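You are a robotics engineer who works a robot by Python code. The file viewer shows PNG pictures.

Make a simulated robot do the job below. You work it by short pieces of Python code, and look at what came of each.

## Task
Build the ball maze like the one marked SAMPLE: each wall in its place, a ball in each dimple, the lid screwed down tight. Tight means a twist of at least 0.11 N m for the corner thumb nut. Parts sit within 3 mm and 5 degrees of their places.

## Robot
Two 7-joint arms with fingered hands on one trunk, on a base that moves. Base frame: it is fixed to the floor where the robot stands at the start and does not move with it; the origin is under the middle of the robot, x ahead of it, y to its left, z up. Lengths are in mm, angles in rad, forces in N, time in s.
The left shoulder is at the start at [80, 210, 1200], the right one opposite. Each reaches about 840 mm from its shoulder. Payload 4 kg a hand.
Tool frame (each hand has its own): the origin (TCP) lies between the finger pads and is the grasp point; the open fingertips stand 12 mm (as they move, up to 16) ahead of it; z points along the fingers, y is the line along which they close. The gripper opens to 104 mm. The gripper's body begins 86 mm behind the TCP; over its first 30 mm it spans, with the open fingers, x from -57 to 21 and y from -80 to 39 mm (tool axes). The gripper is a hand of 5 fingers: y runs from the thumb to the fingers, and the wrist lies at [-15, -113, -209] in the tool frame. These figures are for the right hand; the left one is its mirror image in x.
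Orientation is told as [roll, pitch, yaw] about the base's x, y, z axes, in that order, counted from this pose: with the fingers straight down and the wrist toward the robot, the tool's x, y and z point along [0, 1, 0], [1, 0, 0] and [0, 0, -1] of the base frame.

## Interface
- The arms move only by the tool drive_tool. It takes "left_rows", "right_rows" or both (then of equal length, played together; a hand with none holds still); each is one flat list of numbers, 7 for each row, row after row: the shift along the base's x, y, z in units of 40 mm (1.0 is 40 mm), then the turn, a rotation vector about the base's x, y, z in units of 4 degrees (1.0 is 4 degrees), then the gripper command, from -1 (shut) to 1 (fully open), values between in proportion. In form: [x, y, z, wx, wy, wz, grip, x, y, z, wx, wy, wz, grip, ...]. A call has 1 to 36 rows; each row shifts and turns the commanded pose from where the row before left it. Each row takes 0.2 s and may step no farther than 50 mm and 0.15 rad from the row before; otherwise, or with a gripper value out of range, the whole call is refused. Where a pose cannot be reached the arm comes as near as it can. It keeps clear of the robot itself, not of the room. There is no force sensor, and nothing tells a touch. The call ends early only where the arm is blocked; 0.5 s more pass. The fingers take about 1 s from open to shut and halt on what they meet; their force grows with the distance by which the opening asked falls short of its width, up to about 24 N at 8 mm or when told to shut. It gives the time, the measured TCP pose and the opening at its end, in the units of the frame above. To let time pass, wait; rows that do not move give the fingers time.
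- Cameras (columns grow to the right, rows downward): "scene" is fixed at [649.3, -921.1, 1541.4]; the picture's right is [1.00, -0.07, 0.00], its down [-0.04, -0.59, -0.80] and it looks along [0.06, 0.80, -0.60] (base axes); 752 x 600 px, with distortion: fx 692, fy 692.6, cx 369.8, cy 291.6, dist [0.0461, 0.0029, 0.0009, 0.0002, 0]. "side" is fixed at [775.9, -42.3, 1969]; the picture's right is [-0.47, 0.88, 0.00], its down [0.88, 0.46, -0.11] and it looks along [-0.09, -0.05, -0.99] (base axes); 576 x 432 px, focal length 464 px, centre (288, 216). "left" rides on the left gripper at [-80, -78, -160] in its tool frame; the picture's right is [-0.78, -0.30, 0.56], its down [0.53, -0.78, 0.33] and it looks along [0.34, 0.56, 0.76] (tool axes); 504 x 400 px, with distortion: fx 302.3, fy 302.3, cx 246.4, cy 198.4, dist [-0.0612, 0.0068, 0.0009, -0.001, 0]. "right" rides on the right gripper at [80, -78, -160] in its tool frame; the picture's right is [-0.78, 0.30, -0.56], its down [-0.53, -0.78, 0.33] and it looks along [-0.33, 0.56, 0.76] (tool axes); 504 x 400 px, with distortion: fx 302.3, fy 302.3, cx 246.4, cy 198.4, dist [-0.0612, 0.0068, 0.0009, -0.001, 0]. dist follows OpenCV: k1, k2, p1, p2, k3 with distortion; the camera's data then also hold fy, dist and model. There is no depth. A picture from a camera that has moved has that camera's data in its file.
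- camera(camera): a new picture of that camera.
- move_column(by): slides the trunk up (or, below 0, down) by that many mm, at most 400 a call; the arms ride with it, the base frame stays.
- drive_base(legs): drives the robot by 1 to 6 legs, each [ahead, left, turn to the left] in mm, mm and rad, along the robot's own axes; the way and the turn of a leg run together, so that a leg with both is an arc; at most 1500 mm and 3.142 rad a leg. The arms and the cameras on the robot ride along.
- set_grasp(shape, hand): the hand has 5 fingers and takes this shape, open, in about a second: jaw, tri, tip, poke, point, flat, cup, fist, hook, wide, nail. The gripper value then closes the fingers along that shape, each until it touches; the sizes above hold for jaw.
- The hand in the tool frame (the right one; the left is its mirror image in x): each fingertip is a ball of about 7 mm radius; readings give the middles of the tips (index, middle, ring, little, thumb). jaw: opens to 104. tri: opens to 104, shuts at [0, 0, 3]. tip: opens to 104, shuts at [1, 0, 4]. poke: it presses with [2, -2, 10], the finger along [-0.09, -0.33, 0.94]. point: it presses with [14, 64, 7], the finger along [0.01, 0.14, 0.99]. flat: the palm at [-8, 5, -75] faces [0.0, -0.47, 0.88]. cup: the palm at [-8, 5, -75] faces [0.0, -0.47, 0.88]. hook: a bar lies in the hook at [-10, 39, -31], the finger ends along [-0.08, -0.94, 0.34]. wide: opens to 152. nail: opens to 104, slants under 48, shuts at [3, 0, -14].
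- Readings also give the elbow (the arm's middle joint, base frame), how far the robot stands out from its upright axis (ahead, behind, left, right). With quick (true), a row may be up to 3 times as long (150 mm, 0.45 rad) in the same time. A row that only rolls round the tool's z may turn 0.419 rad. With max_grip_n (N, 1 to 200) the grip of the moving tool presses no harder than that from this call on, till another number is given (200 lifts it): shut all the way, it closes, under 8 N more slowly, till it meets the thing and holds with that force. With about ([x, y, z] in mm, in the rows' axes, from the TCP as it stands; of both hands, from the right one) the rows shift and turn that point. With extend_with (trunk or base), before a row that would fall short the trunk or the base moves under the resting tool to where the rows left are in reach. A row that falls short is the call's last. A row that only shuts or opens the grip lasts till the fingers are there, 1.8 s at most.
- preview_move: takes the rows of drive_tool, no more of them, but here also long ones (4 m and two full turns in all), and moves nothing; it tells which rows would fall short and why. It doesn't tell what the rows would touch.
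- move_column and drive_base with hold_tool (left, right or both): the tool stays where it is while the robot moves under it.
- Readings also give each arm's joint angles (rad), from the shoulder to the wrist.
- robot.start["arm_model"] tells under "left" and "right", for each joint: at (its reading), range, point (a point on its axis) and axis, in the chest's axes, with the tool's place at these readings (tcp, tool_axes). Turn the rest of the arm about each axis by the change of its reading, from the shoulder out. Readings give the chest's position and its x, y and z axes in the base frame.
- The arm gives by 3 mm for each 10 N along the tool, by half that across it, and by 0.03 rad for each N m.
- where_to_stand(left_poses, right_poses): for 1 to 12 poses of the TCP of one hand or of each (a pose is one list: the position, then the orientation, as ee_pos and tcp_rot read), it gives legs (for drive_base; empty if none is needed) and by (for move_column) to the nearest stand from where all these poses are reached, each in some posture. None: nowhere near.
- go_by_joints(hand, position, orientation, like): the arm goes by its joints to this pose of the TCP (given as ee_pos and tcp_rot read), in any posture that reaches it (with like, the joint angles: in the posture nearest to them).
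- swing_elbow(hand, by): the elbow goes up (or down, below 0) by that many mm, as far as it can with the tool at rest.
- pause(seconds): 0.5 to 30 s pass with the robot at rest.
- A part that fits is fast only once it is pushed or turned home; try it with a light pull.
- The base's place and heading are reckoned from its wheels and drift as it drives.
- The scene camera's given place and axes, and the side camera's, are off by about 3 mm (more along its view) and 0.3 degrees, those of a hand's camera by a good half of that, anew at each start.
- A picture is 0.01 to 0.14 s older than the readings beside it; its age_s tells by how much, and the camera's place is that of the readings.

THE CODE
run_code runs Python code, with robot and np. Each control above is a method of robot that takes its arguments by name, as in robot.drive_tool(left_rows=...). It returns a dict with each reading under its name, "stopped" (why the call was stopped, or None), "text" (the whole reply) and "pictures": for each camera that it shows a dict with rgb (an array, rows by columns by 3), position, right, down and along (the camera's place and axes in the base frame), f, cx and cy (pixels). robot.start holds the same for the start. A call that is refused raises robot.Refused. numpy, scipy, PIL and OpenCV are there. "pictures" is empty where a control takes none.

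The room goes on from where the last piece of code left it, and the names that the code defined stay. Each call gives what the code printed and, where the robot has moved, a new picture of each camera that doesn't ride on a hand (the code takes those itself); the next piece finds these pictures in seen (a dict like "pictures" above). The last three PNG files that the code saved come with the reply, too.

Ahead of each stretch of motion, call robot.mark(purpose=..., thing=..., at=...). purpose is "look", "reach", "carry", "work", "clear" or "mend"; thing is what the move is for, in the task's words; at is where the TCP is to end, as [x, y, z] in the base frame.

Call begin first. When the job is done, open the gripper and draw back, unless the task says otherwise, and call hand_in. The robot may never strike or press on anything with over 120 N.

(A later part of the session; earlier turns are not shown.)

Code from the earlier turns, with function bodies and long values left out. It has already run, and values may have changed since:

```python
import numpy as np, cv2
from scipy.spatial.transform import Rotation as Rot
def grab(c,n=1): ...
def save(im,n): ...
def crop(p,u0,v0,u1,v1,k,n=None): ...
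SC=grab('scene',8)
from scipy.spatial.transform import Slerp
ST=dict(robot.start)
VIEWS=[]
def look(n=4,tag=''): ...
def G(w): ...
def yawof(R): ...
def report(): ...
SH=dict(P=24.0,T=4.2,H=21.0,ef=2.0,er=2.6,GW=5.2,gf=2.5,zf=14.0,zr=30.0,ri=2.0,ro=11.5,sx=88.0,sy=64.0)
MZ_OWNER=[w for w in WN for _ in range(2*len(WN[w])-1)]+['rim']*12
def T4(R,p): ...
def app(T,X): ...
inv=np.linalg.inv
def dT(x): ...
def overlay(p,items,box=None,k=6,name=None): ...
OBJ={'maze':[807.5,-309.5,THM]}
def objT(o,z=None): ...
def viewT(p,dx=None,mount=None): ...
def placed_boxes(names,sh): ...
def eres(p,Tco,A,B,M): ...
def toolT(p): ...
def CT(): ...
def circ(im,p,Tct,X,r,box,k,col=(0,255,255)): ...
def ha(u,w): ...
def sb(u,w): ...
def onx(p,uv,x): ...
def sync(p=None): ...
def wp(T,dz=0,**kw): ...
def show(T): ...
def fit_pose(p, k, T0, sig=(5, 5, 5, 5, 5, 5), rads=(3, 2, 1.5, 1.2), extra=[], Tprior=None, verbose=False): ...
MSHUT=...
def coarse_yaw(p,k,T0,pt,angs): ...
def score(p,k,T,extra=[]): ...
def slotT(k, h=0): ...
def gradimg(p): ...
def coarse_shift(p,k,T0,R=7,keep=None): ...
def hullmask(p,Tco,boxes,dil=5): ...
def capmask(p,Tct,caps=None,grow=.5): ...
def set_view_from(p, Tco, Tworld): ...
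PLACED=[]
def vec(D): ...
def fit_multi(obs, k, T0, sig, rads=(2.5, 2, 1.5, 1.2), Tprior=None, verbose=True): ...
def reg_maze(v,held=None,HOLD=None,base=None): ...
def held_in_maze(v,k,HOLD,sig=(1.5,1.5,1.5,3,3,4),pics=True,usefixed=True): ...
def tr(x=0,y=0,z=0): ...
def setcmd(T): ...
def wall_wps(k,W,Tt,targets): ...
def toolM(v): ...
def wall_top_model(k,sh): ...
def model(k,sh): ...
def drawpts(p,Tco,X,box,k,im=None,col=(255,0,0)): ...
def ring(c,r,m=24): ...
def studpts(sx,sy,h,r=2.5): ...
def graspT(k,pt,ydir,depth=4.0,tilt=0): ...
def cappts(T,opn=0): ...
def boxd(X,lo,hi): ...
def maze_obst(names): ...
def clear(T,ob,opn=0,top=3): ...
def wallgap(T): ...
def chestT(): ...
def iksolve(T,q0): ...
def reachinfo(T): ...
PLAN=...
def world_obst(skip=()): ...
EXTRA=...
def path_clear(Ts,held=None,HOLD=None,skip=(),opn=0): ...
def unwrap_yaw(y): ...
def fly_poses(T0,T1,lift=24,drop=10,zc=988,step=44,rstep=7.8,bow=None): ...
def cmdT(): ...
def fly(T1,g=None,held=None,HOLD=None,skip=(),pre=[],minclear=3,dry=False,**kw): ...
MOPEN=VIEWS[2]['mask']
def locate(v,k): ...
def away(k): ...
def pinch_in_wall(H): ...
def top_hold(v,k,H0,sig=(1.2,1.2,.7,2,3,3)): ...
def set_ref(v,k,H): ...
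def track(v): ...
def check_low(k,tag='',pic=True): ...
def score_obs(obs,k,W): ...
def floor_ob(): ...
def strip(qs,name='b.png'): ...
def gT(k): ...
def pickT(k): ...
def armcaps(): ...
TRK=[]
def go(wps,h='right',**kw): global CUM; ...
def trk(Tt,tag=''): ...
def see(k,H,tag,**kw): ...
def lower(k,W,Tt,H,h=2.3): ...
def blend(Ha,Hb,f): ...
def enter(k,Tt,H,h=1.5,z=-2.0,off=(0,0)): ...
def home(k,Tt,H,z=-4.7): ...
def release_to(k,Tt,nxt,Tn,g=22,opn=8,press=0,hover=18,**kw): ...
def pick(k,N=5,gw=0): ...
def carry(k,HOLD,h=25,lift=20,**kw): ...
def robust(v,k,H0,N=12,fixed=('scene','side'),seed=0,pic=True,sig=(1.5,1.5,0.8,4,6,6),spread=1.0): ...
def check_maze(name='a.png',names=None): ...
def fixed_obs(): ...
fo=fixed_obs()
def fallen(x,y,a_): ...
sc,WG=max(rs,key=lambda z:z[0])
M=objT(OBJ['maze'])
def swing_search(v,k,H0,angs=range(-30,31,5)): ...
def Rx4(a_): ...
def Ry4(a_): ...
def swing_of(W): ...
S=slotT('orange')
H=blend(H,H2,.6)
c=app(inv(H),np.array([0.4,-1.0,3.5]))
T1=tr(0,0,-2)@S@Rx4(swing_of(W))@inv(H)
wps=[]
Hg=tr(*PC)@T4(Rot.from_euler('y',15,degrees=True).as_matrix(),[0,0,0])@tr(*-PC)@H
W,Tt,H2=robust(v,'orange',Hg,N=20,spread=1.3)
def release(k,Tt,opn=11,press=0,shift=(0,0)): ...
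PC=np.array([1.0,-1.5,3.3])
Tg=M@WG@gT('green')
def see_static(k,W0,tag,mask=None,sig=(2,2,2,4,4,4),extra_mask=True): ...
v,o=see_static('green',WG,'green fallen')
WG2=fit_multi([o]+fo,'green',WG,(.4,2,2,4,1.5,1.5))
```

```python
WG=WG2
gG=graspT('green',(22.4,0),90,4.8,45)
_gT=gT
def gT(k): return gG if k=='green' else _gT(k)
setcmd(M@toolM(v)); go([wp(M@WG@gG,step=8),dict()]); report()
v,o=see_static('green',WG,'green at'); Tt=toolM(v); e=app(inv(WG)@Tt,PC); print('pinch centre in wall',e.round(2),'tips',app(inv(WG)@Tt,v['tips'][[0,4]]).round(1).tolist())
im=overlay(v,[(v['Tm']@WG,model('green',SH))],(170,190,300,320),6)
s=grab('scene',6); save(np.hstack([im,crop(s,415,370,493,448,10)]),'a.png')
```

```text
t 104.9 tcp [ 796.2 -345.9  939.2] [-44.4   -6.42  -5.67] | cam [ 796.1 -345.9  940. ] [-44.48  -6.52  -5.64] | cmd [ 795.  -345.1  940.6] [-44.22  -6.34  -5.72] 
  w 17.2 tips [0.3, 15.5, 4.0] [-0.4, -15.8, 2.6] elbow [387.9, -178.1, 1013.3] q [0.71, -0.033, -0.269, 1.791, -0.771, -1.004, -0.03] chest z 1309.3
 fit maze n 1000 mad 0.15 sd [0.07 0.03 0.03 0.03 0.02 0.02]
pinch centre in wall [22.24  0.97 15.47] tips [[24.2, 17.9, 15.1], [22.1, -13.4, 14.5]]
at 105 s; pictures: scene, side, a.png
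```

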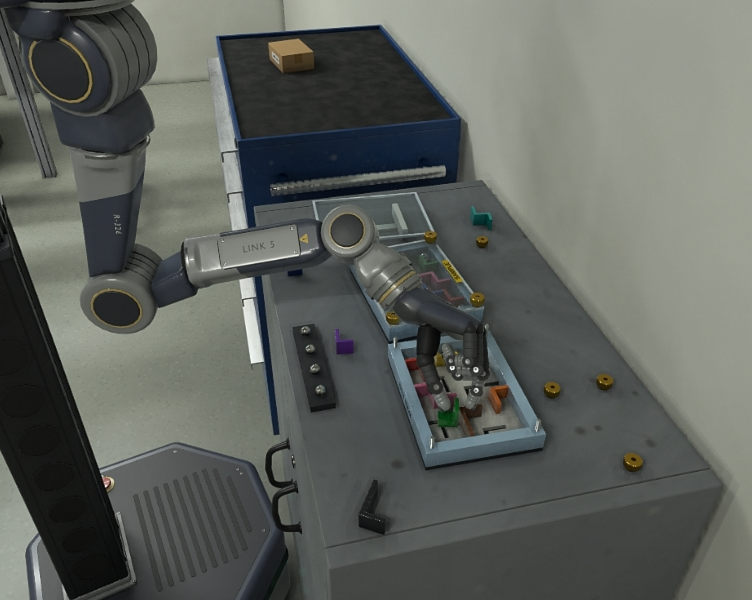

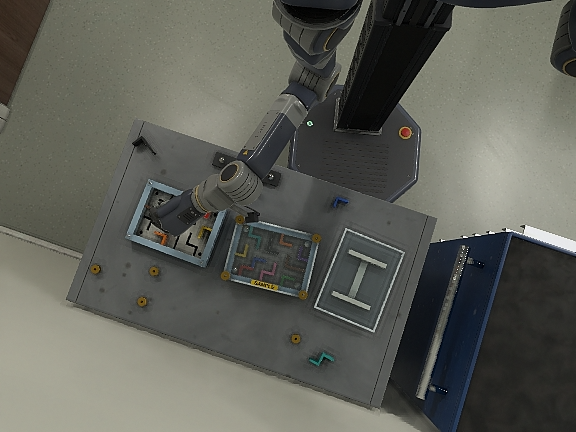

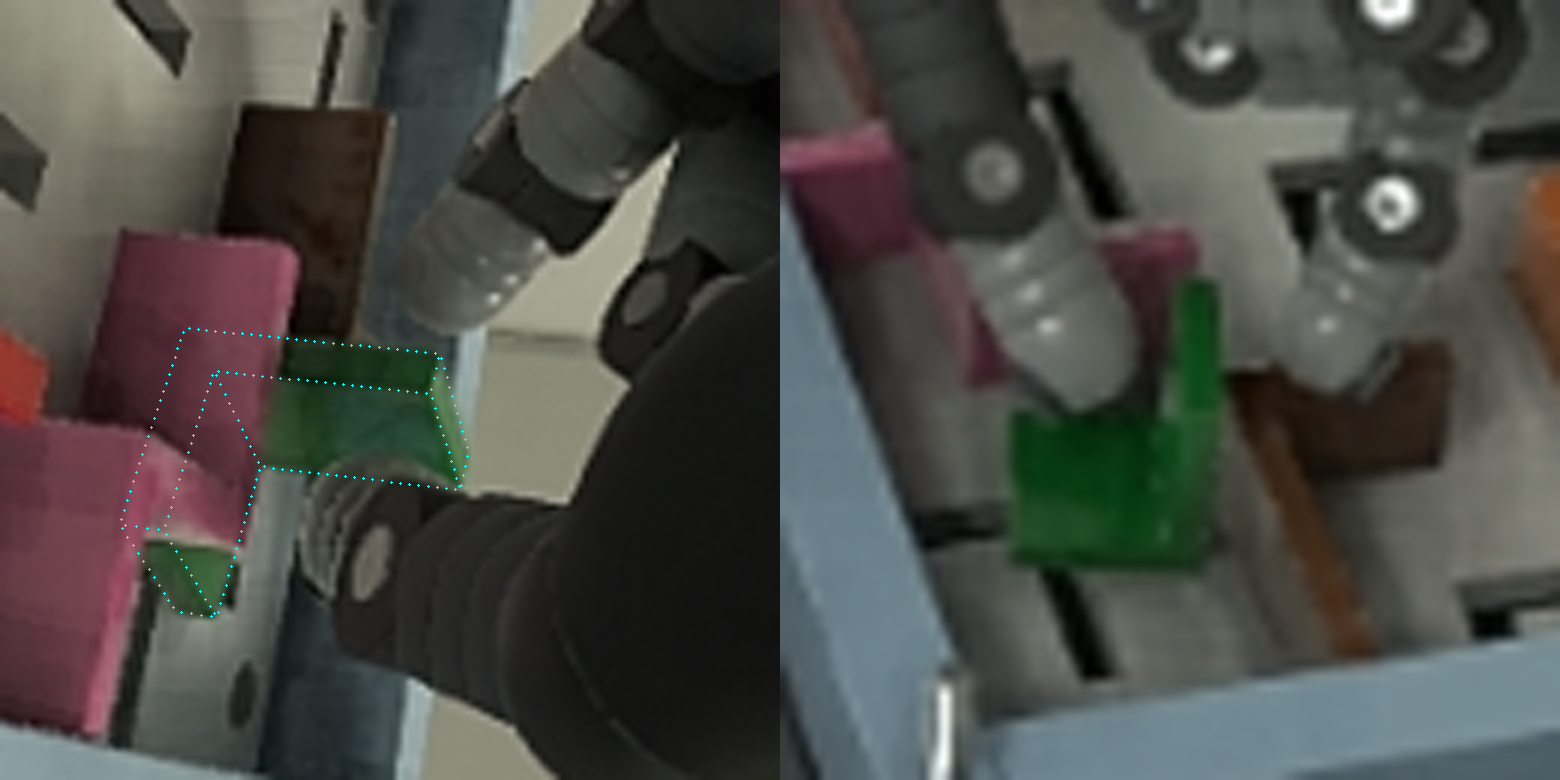

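```python
setcmd(M@Tt); go([wp(M@WG@tr(0,-.6,.6)@gG),dict(g=-1),dict()],max_grip_n=5); report()
v,o=see_static('green',WG,'green shut',mask=MSHUT); Tt=toolM(v); s=grab('scene',6)
s.update(fixed=True,dx=SC['dx']); Tcf=inv(viewT(s))@M; s['mask']=capmask(s,Tcf@Tt)
obs=[o,(s,Tcf,.6,o[3])]; rs=[]
for dy in(-3,-1.5,0,1):
  for a_ in(-6,0,6):
    Wf=fit_multi(obs,'green',WG@tr(0,dy,0)@Rx4(a_),(2,3,3,8,6,6),verbose=False); rs.append((score_obs(obs,'green',Wf),Wf))
sc,Wf=max(rs,key=lambda z:z[0]); H=inv(Tt)@Wf; print(sc,vec(inv(WG)@Wf).round(2),'tips',app(inv(H),v['tips'][[0,4]]).round(1).tolist())
save(np.hstack([overlay(v,[(v['Tm']@Wf,model('green',SH))],(170,190,300,320),6),overlay(s,[(Tcf@Wf,model('green',SH))],(415,370,493,448),10)]),'a.png')
```

```text
t 106.8 tcp [ 793.2 -343.1  940.2] [-44.    -5.96  -5.79] | cam [ 793.6 -343.2  938.6] [-44.09  -5.96  -5.76] | cmd [ 794.5 -344.4  940.6] [-44.22  -6.34  -5.72] 
  w 0.0 tips [0.4, 7.8, 3.3] [0.3, -8.0, 3.3] elbow [388.0, -182.2, 1007.2] q [0.707, -0.031, -0.271, 1.798, -0.761, -1.023, -0.038] chest z 1309.3
 fit maze n 1000 mad 0.14 sd [0.07 0.03 0.03 0.03 0.02 0.02]
0.6959663081304027 [ 0.11  0.13 -0.3   1.03 -0.45 -0.28] tips [[23.4, 8.5, 17.7], [21.9, -7.2, 17.3]]
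at 107 s; pictures: scene, side, a.png
```

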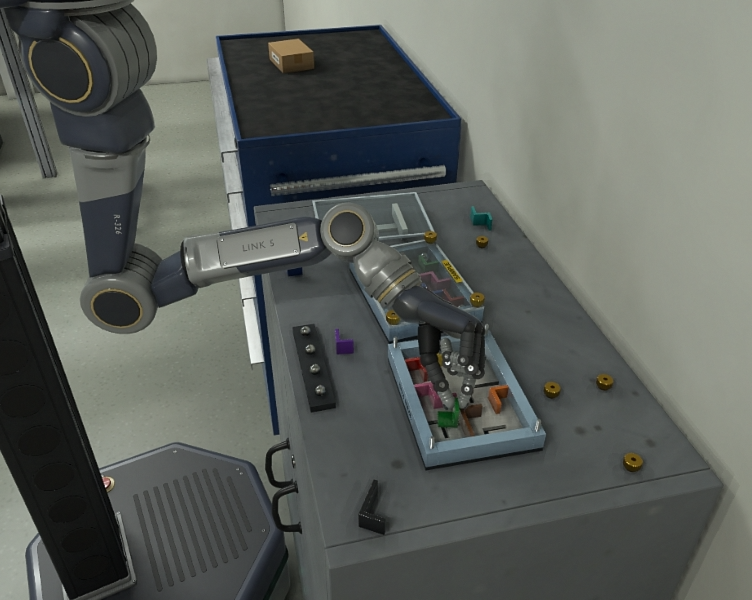

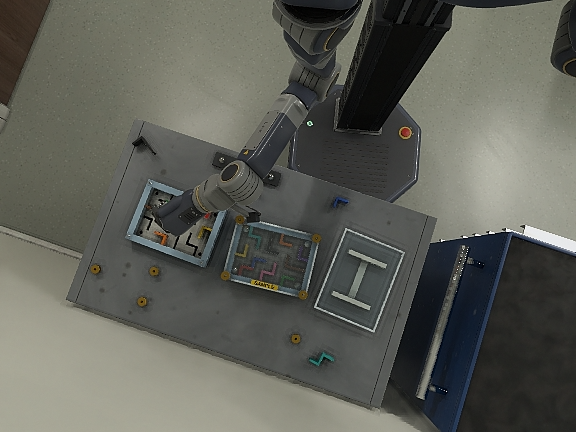

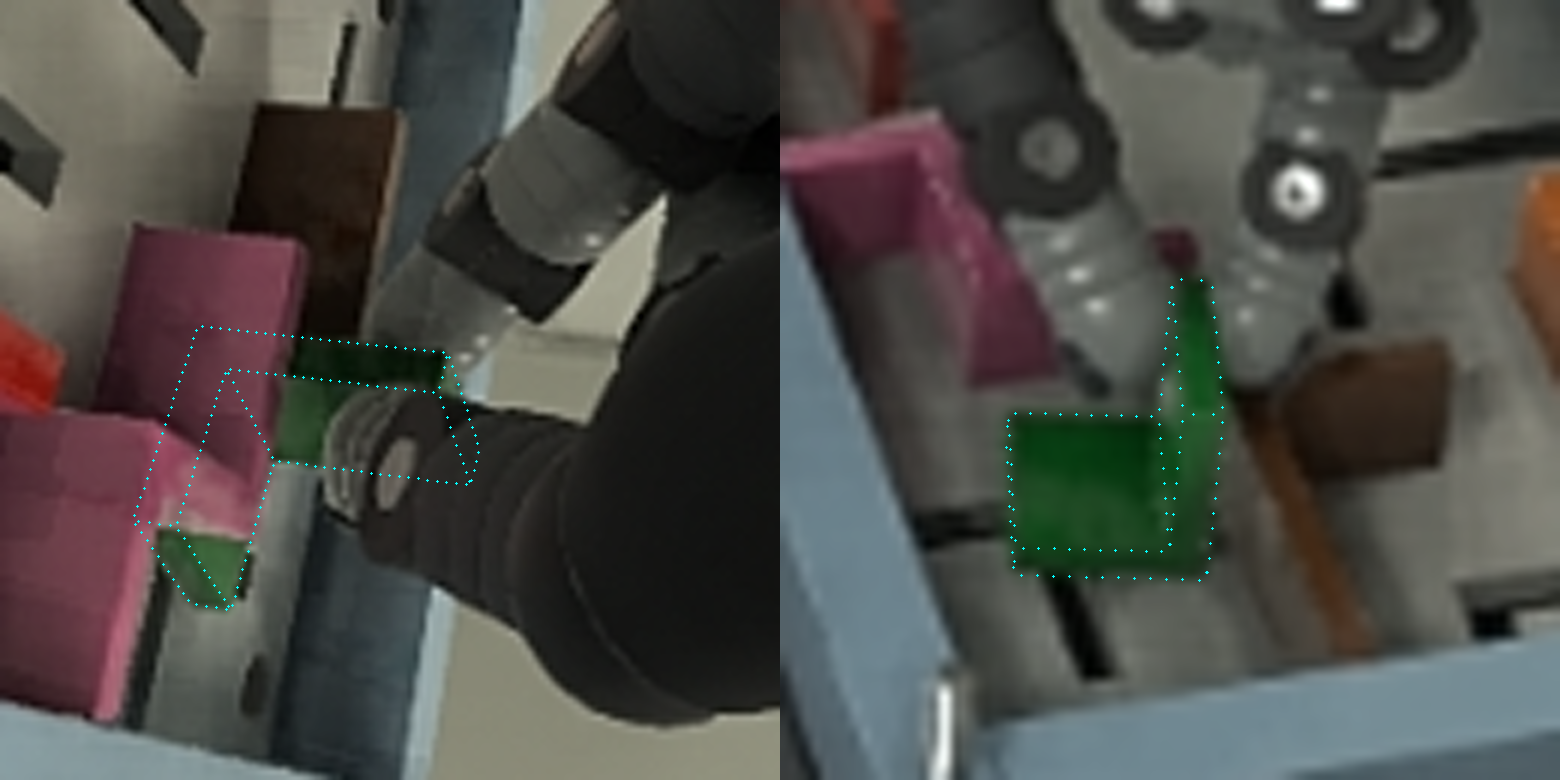

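```python
EXTRA[:]=[e for e in EXTRA if e[0]!='fallen']
S=slotT('green'); Th=M@tr(0,2,25)@S@Ry4(-18)@inv(H)
setcmd(M@Tt); T0=cmdT(); dY=M[:3,:3]@[0,-1.5,0]
Ts=[tr(*dY)@tr(0,0,5)@T0,tr(*dY)@tr(0,0,17)@T0,tr(*dY)@tr(0,0,29)@T0]
sl=Slerp([0,1],Rot.from_matrix([T0[:3,:3],Th[:3,:3]]))
for s_ in np.linspace(0,1,11)[1:]: Ts.append(T4(sl(s_).as_matrix(),Ts[2][:3,3]*(1-s_)+Th[:3,3]*s_+[0,0,4*np.sin(np.pi*s_)]))
print(path_clear(Ts[2:],'green',H))
c=app(inv(H),v['tips'][[0,4]].mean(0)); T1=S@Ry4(-18)@inv(H); Tf=tr(*(app(tr(0,0,-4)@S,c)-app(T1@H,c)))@T1; print(clear(Tf,maze_obst(PLACED),1,6))
go([wp(T,step=50,rstep=8.5) for T in Ts]+[dict()]); report()
TRK.clear(); W,Tt,H2=see('green',H,'hover',N=20,spread=1.3)
```

```text
[(7.1, 10, 'held', 'rim'), (11.9, 3, 'held', 'brown'), (15.2, 0, 'held', 'pink'), (30.8, 10, 'th2', 'stud')]
[(0.1, 'thumbtip', 'rim'), (3.9, 'idxtip', 'brown'), (4.3, 'th2', 'stud'), (4.7, 'th2', 'rim'), (5.4, 'idx2', 'brown'), (7.4, 'r1', 'rim')]
t 110.1 tcp [ 779.2 -368.8  963.4] [27.85 -2.69  2.12] | cam [ 779.4 -369.8  963.2] [27.84 -2.85  2.1 ] | cmd [ 780.2 -368.6  963.7] [27.64 -2.81  2.11] 
  w 0.0 tips [0.4, 7.8, 3.3] [0.3, -8.0, 3.3] elbow [491.4, -261.2, 1024.8] q [1.18, 0.429, 0.124, 1.44, 0.784, -1.714, -0.616] chest z 1310.6
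 fit maze n 847 mad 0.09 sd [0.07 0.08 0.12 0.06 0.08 0.03]
 fit green n [93, 19] mad 0.22 sd [0.34 0.37 0.6  0.92 0.54 0.64]
  by hold   [  1.33   1.99  23.77  -0.02 -17.88  -0.09] 
  hand only [  1.56   1.27  23.87  -1.03 -19.22  -1.05] 
  best      [  1.62   1.12  23.98  -1.4  -19.28  -1.15] scores [0.68, 0.68, 0.67, 0.66] 
  hold [ 0.89  0.32 -1.11 -0.52 -1.96 -1.39] [22.12  0.04 17.28] tipmid [22.7  1.4 16.9]
  offset(maze axes) [0. 0. 0.]
at 110 s; pictures: scene, side, a.png
```

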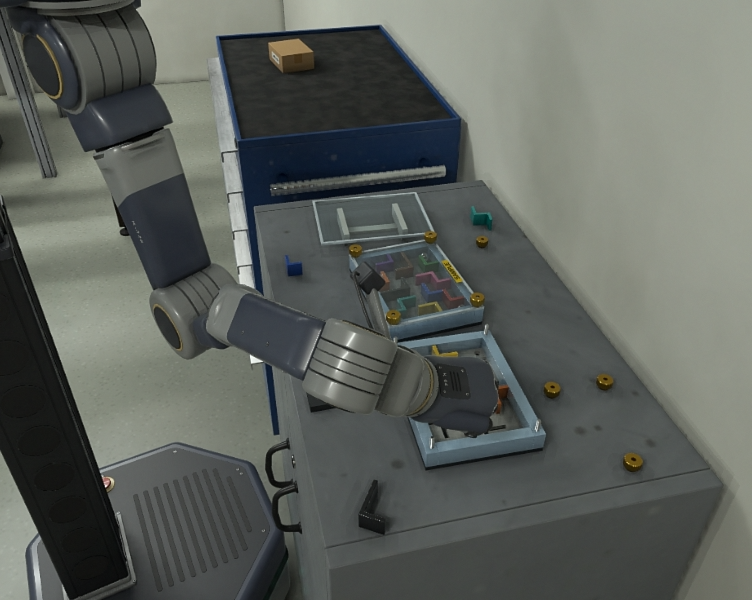

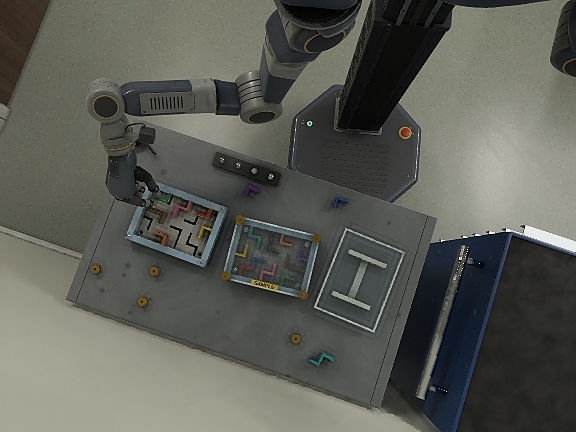

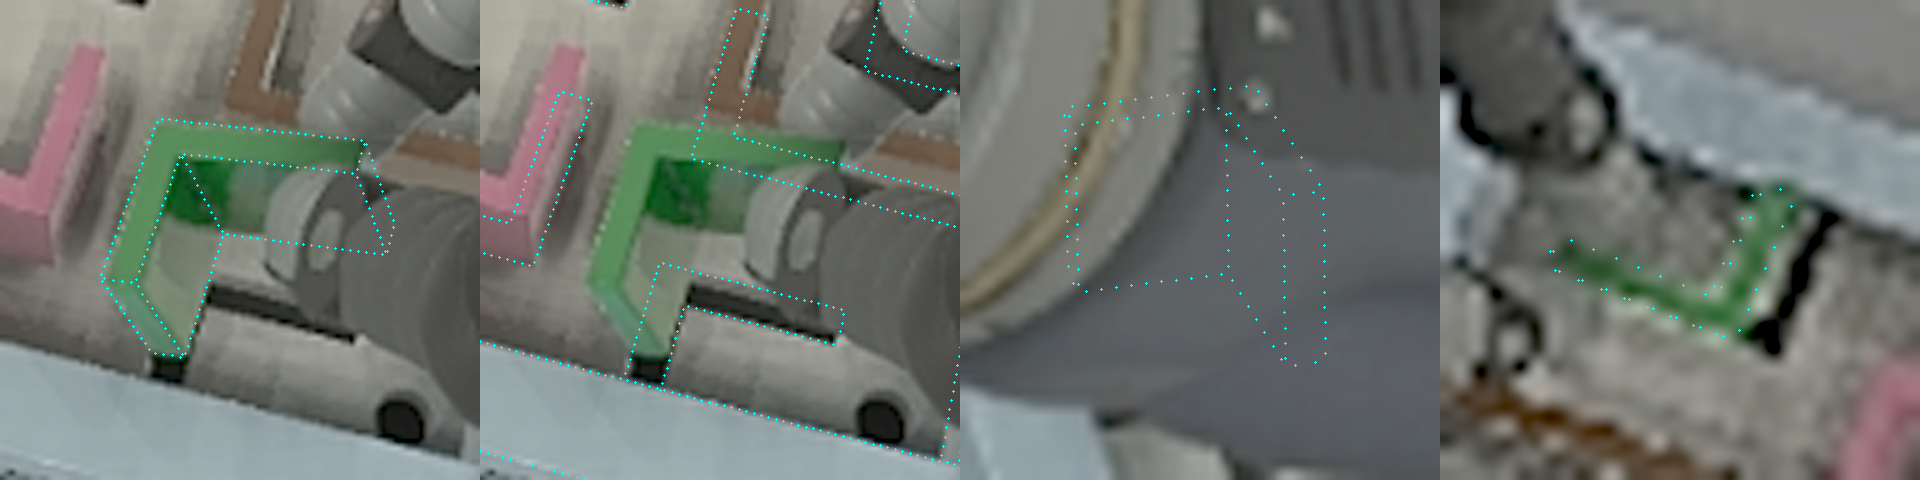

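```python
H=blend(H,H2,.7); Hh=H; W=Tt@H
def swingY(W): return np.degrees(np.arctan2(-W[2,0],W[2,2]))
th=swingY(W); print(th); setcmd(M@Tt)
go([wp(M@tr(0,1.8,20)@S@Ry4(th)@inv(H)),wp(M@tr(0,1,6)@S@Ry4(th)@inv(H),step=8),wp(M@tr(0,.5,3.4)@S@Ry4(th)@inv(H)),dict()]); report()
W,Tt,H2=see('green',H,'low',spread=.8)
```

```text
-18.869658809363536
t 111.8 tcp [ 777.6 -365.1  941.4] [27.62 -3.67  3.15] | cam [ 779.  -367.6  942.6] [27.62 -3.72  3.1 ] | cmd [ 779.2 -368.6  942. ] [27.83 -3.63  2.99] 
  w 0.0 tips [0.4, 7.8, 3.3] [0.3, -8.0, 3.3] elbow [486.8, -253.4, 1025.8] q [1.178, 0.398, 0.127, 1.405, 0.794, -1.674, -0.682] chest z 1310.6
 fit maze n 865 mad 0.09 sd [0.07 0.08 0.11 0.05 0.07 0.04]
 fit green n [82, 18] mad 0.23 sd [0.32 0.47 0.61 0.92 0.5  0.67]
  by hold   [ -1.4    0.23   3.59   0.03 -18.95   0.05] 
  hand only [ -1.56   0.34   3.63   1.18 -19.69   1.03] 
  best      [ -1.55   0.39   3.57   1.24 -19.74   1.  ] scores [0.75, 0.75, 0.75, 0.75] 
  hold [ 0.64  0.75 -1.11  1.26 -2.34 -0.38] [22.48 -0.22 17.13] tipmid [23.1  1.1 16.7]
  offset(maze axes) [-1.44 -0.26  0.21]
at 112 s; pictures: scene, side, a.png
```

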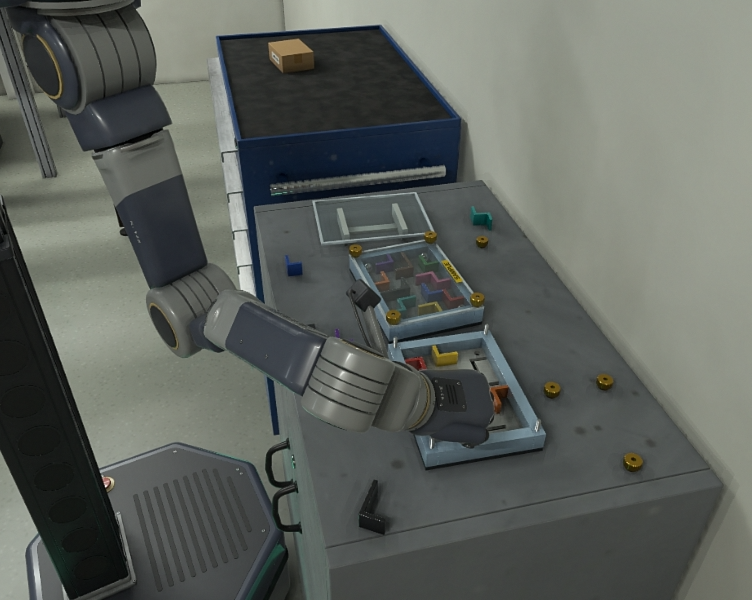

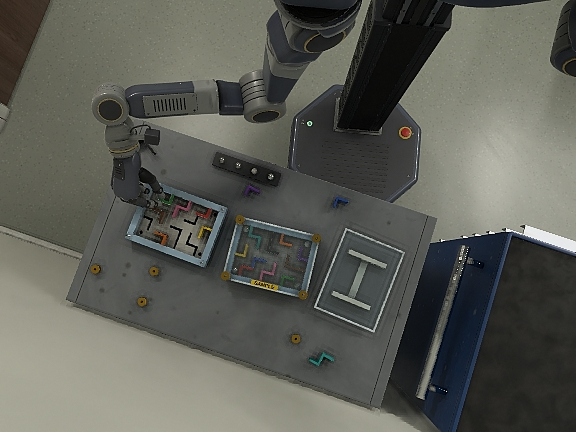

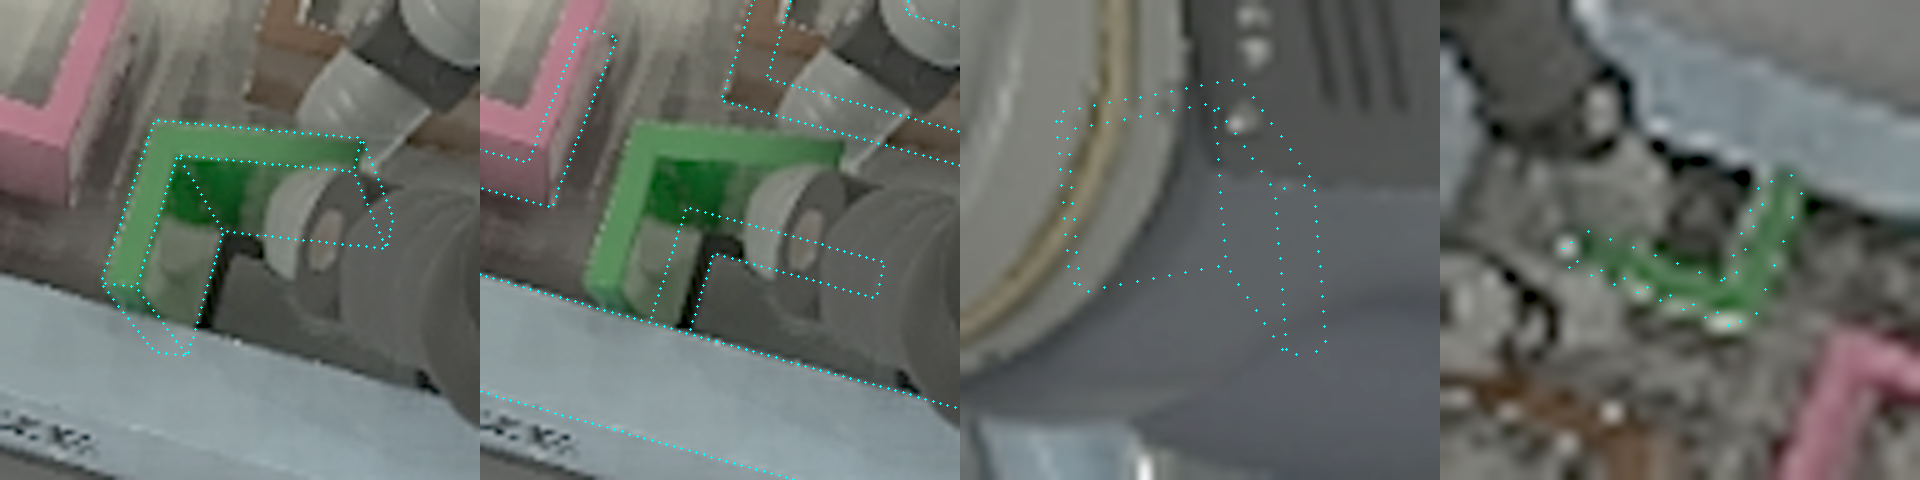

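```python
H=blend(H,H2,.55); W=Tt@H; th=swingY(W); setcmd(M@Tt)
go([wp(M@tr(0.1,0,2.3)@S@Ry4(th)@inv(H)),dict(),wp(M@tr(0.1,0,-1.7)@S@Ry4(th)@inv(H),step=2)]); report()
W,Tt,H2=see('green',H,'in',spread=.8)
```

```text
t 113.0 tcp [ 777.9 -369.   936.7] [27.85 -3.09  2.64] | cam [ 779.5 -371.   937.6] [27.73 -3.3   2.54] | cmd [ 778.7 -368.8  936.9] [27.7  -3.07  2.37] 
  w 0.0 tips [0.4, 7.8, 3.3] [0.3, -8.0, 3.3] elbow [486.7, -255.0, 1025.2] q [1.18, 0.401, 0.127, 1.388, 0.785, -1.663, -0.684] chest z 1310.5
 fit maze n 892 mad 0.09 sd [0.06 0.07 0.1  0.05 0.06 0.04]
 fit green n [79, 18] mad 0.16 sd [0.3  0.4  0.62 0.74 0.5  0.69]
  by hold   [  1.09   0.2   -1.11   0.13 -19.31   0.08] 
  hand only [  0.44   0.73  -1.07  -0.12 -18.22   0.95] 
  best      [  0.44   0.73  -1.07  -0.1  -18.22   0.95] scores [0.76, 0.76, 0.76, 0.76] 
  hold [ 0.11  1.21 -0.89  0.57 -0.89  0.18] [22.56 -1.11 17.46] tipmid [23.2  0.2 17. ]
  offset(maze axes) [-0.42 -0.08  0.78]
at 113 s; pictures: scene, side, a.png
```

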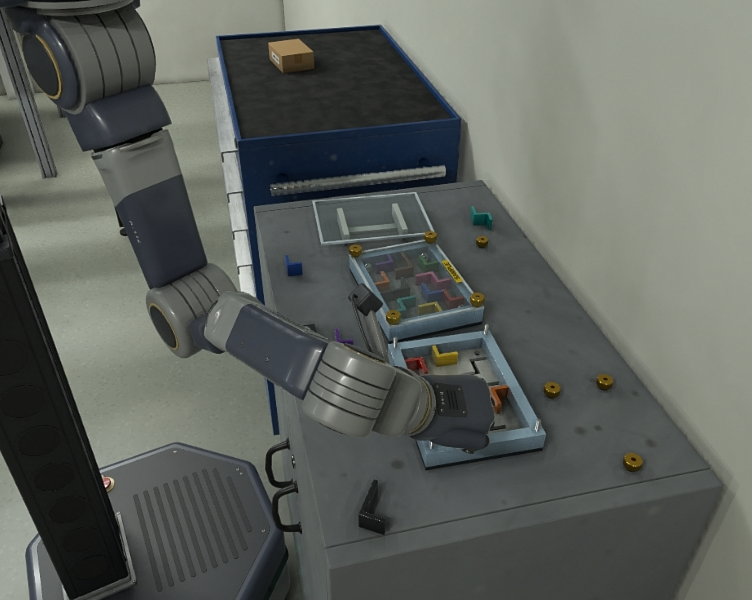

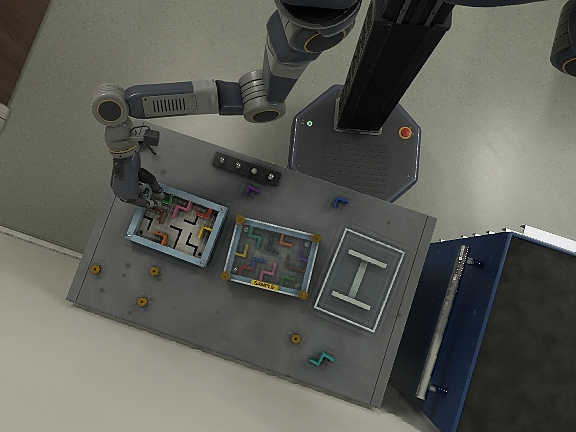

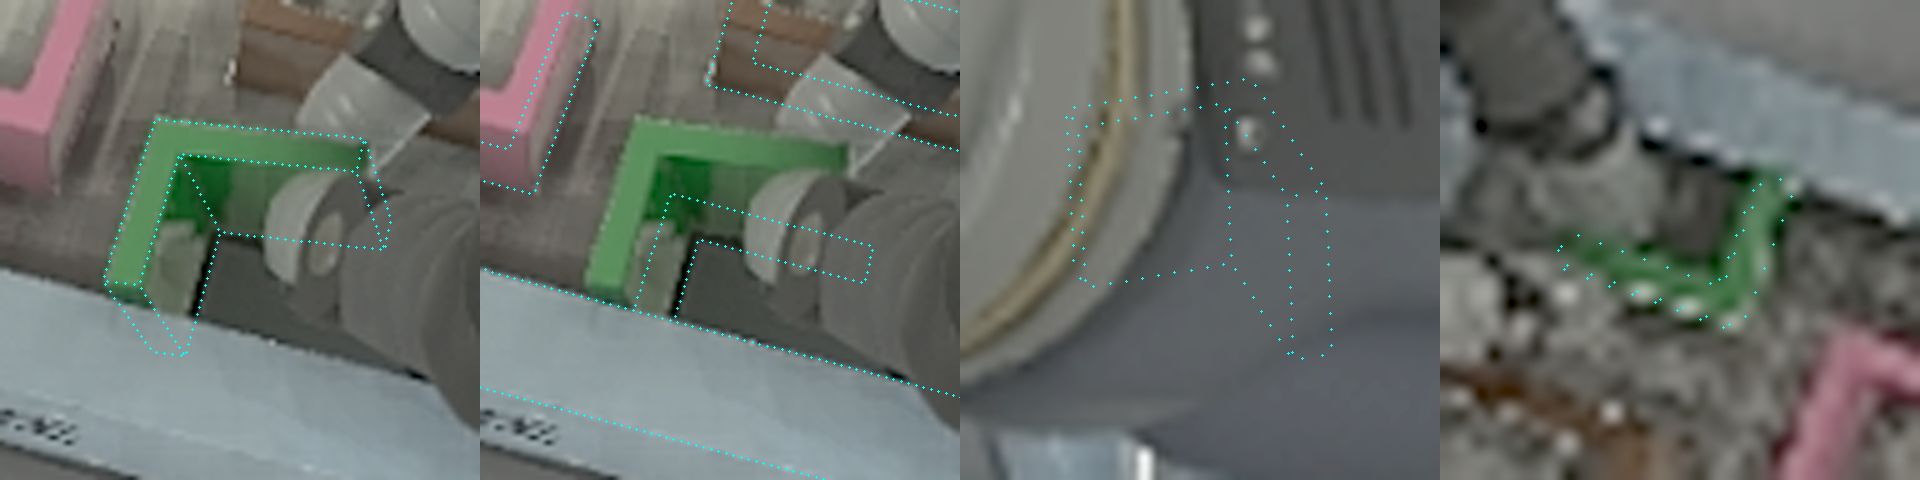

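```python
v=VIEWS[-1]; box=(190,215,260,285); br=lambda im:(255*(im/255.)**.5).astype(np.uint8)
im=overlay(v,[(v['Tm']@W,model('green',SH))],box,11)
A_,B_,_=model('maze',SH); ii=[i for i,o in enumerate(MZ_OWNER) if o=='green']; X=np.vstack([np.linspace(A_[i],B_[i],25) for i in ii])
drawpts(v,v['Tm'],X,box,11,im)
save(br(np.hstack([im,crop(v,*box,11)])),'a.png')
```

```text
at 113 s; pictures: a.png
```

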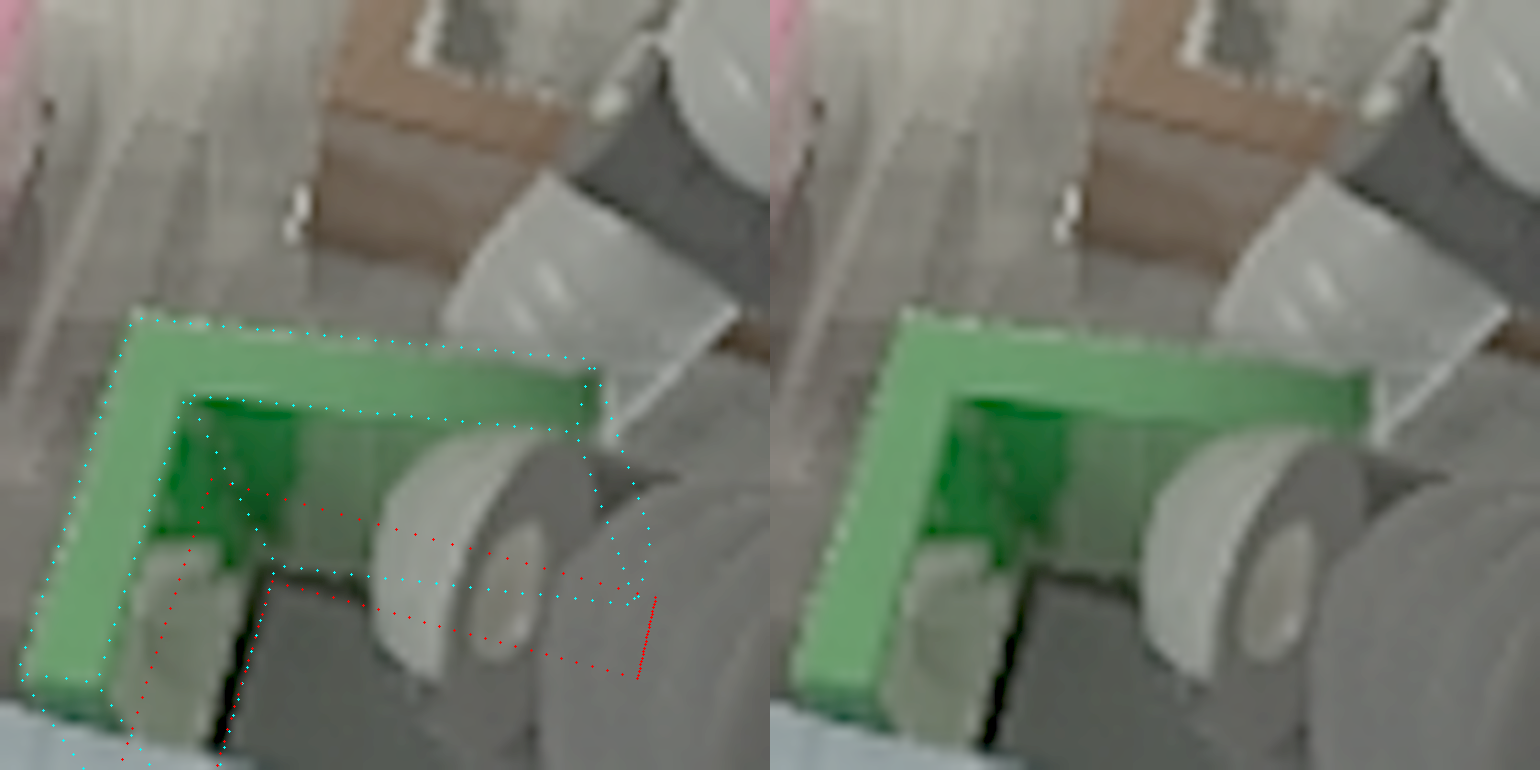

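```python
c=app(inv(H),np.array([0.4,-0.1,3.3])); print(c); setcmd(M@Tt); Wc=Tt@H
T1=S@Ry4(swingY(Wc))@inv(H); wps=[]
def arc(pts,dy=0):
    return [wp(M@tr(*(app(tr(x,dy,z)@S@Ry4(a_),c)-app(T1@H,c)))@T1) for a_,x,z in pts]
go(arc([(-14,0,-1.6),(-10,0,-2.2),(-7,0,-2.5)],-.2)); report()
Hg=H@tr(*c)@Ry4(11)@tr(*-c); W,Tt,H2=see('green',Hg,'swing',N=20,spread=1.2)
```

```text
[22.8563899   1.16361982 16.87229752]
t 113.9 tcp [ 779.6 -371.8  932.3] [27.79 -3.09  2.64] | cam [ 779.1 -373.8  933. ] [27.65 -3.26  2.59] | cmd [ 779.1 -373.3  932.1] [27.78 -3.06  2.37] 
  w 0.0 tips [0.4, 7.8, 3.3] [0.3, -8.0, 3.3] elbow [488.3, -252.3, 1024.3] q [1.183, 0.407, 0.129, 1.365, 0.784, -1.653, -0.7] chest z 1310.4
 fit maze n 911 mad 0.09 sd [0.06 0.07 0.1  0.05 0.06 0.04]
 fit green n [70, 12] mad 0.18 sd [0.42 0.8  0.69 1.99 1.04 0.56]
  by hold   [-0.1   0.35 -1.8   0.14 -8.37  0.11] 
  hand only [-0.85  1.31 -1.63  0.15 -4.34  0.91] 
  best      [-0.87  1.3  -1.64  0.08 -4.28  0.9 ] scores [0.75, 0.75, 0.75, 0.75] 
  hold [-2.92  1.62  3.84  0.82 13.11  0.17] [21.69 -1.46 18.49] tipmid [22.4 -0.1 18.2]
  offset(maze axes) [-0.99  0.46  1.97]
at 114 s; pictures: scene, side, a.png
```

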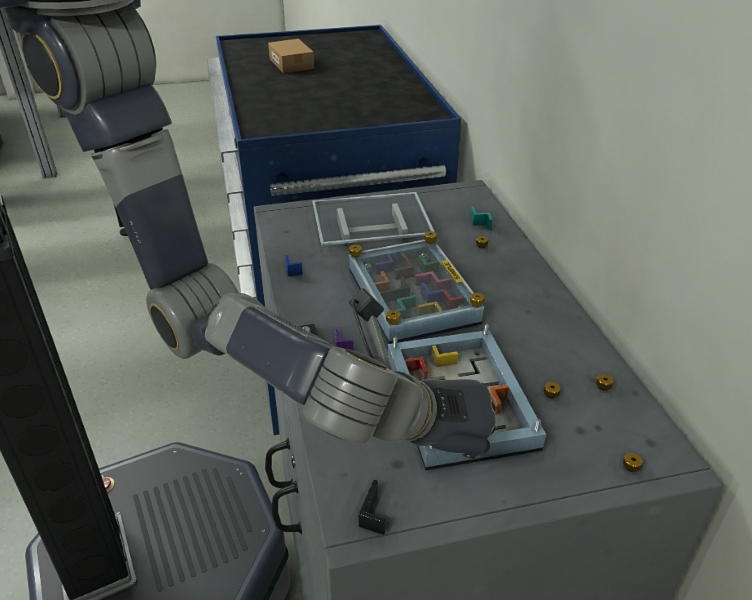

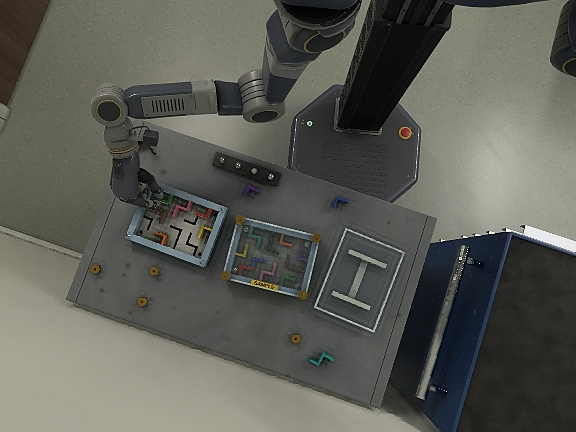

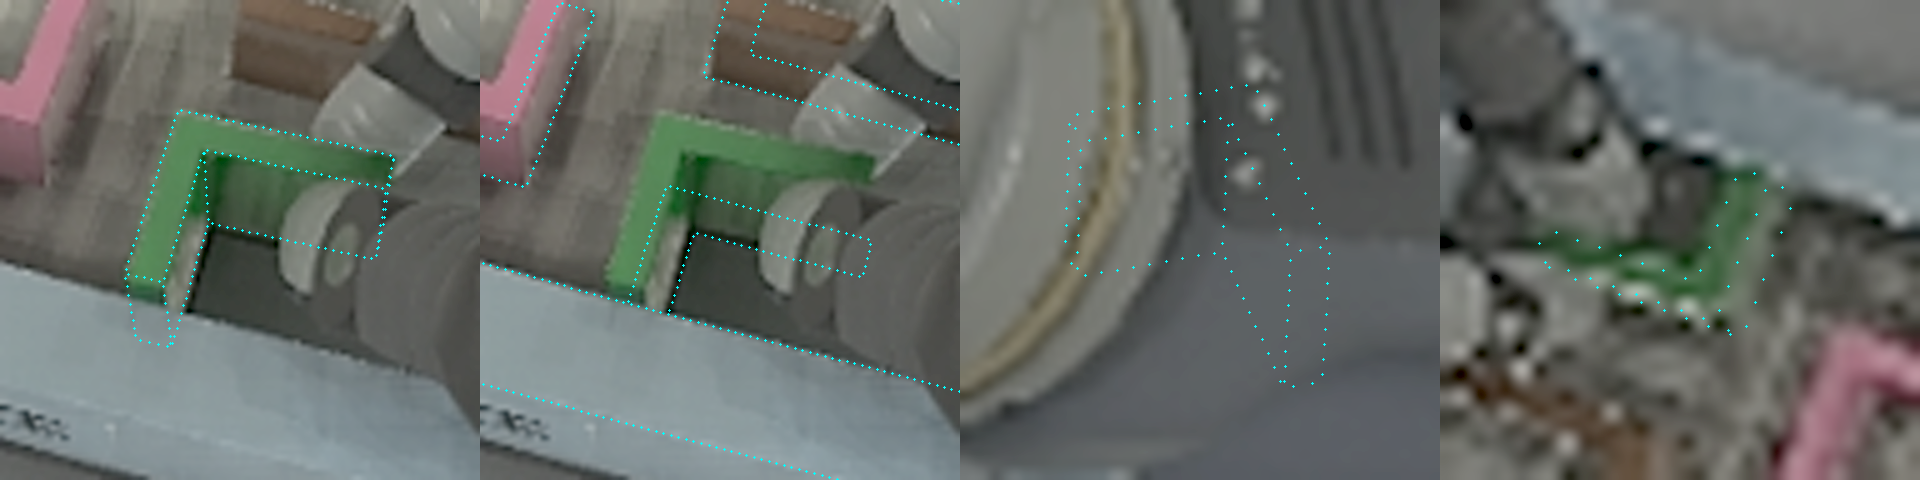

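```python
k='green'
v=look(6,'green now')
save(crop(v,120,150,330,330,5),'b.png')
check_maze(names=PLACED+['green'])
save(cv2.resize(v['rgb'],None,fx=2,fy=2,interpolation=cv2.INTER_CUBIC),'c.png')
report()
```

```text
t 113.9 tcp [ 779.6 -371.8  932.3] [27.79 -3.09  2.64] | cam [ 779.1 -373.8  933. ] [27.65 -3.26  2.59] | cmd [ 779.1 -373.3  932.1] [27.78 -3.06  2.37] 
  w 0.0 tips [0.4, 7.8, 3.3] [0.3, -8.0, 3.3] elbow [488.3, -252.3, 1024.3] q [1.183, 0.407, 0.129, 1.365, 0.784, -1.653, -0.7] chest z 1310.4
at 114 s; pictures: b.png, a.png, c.png
```

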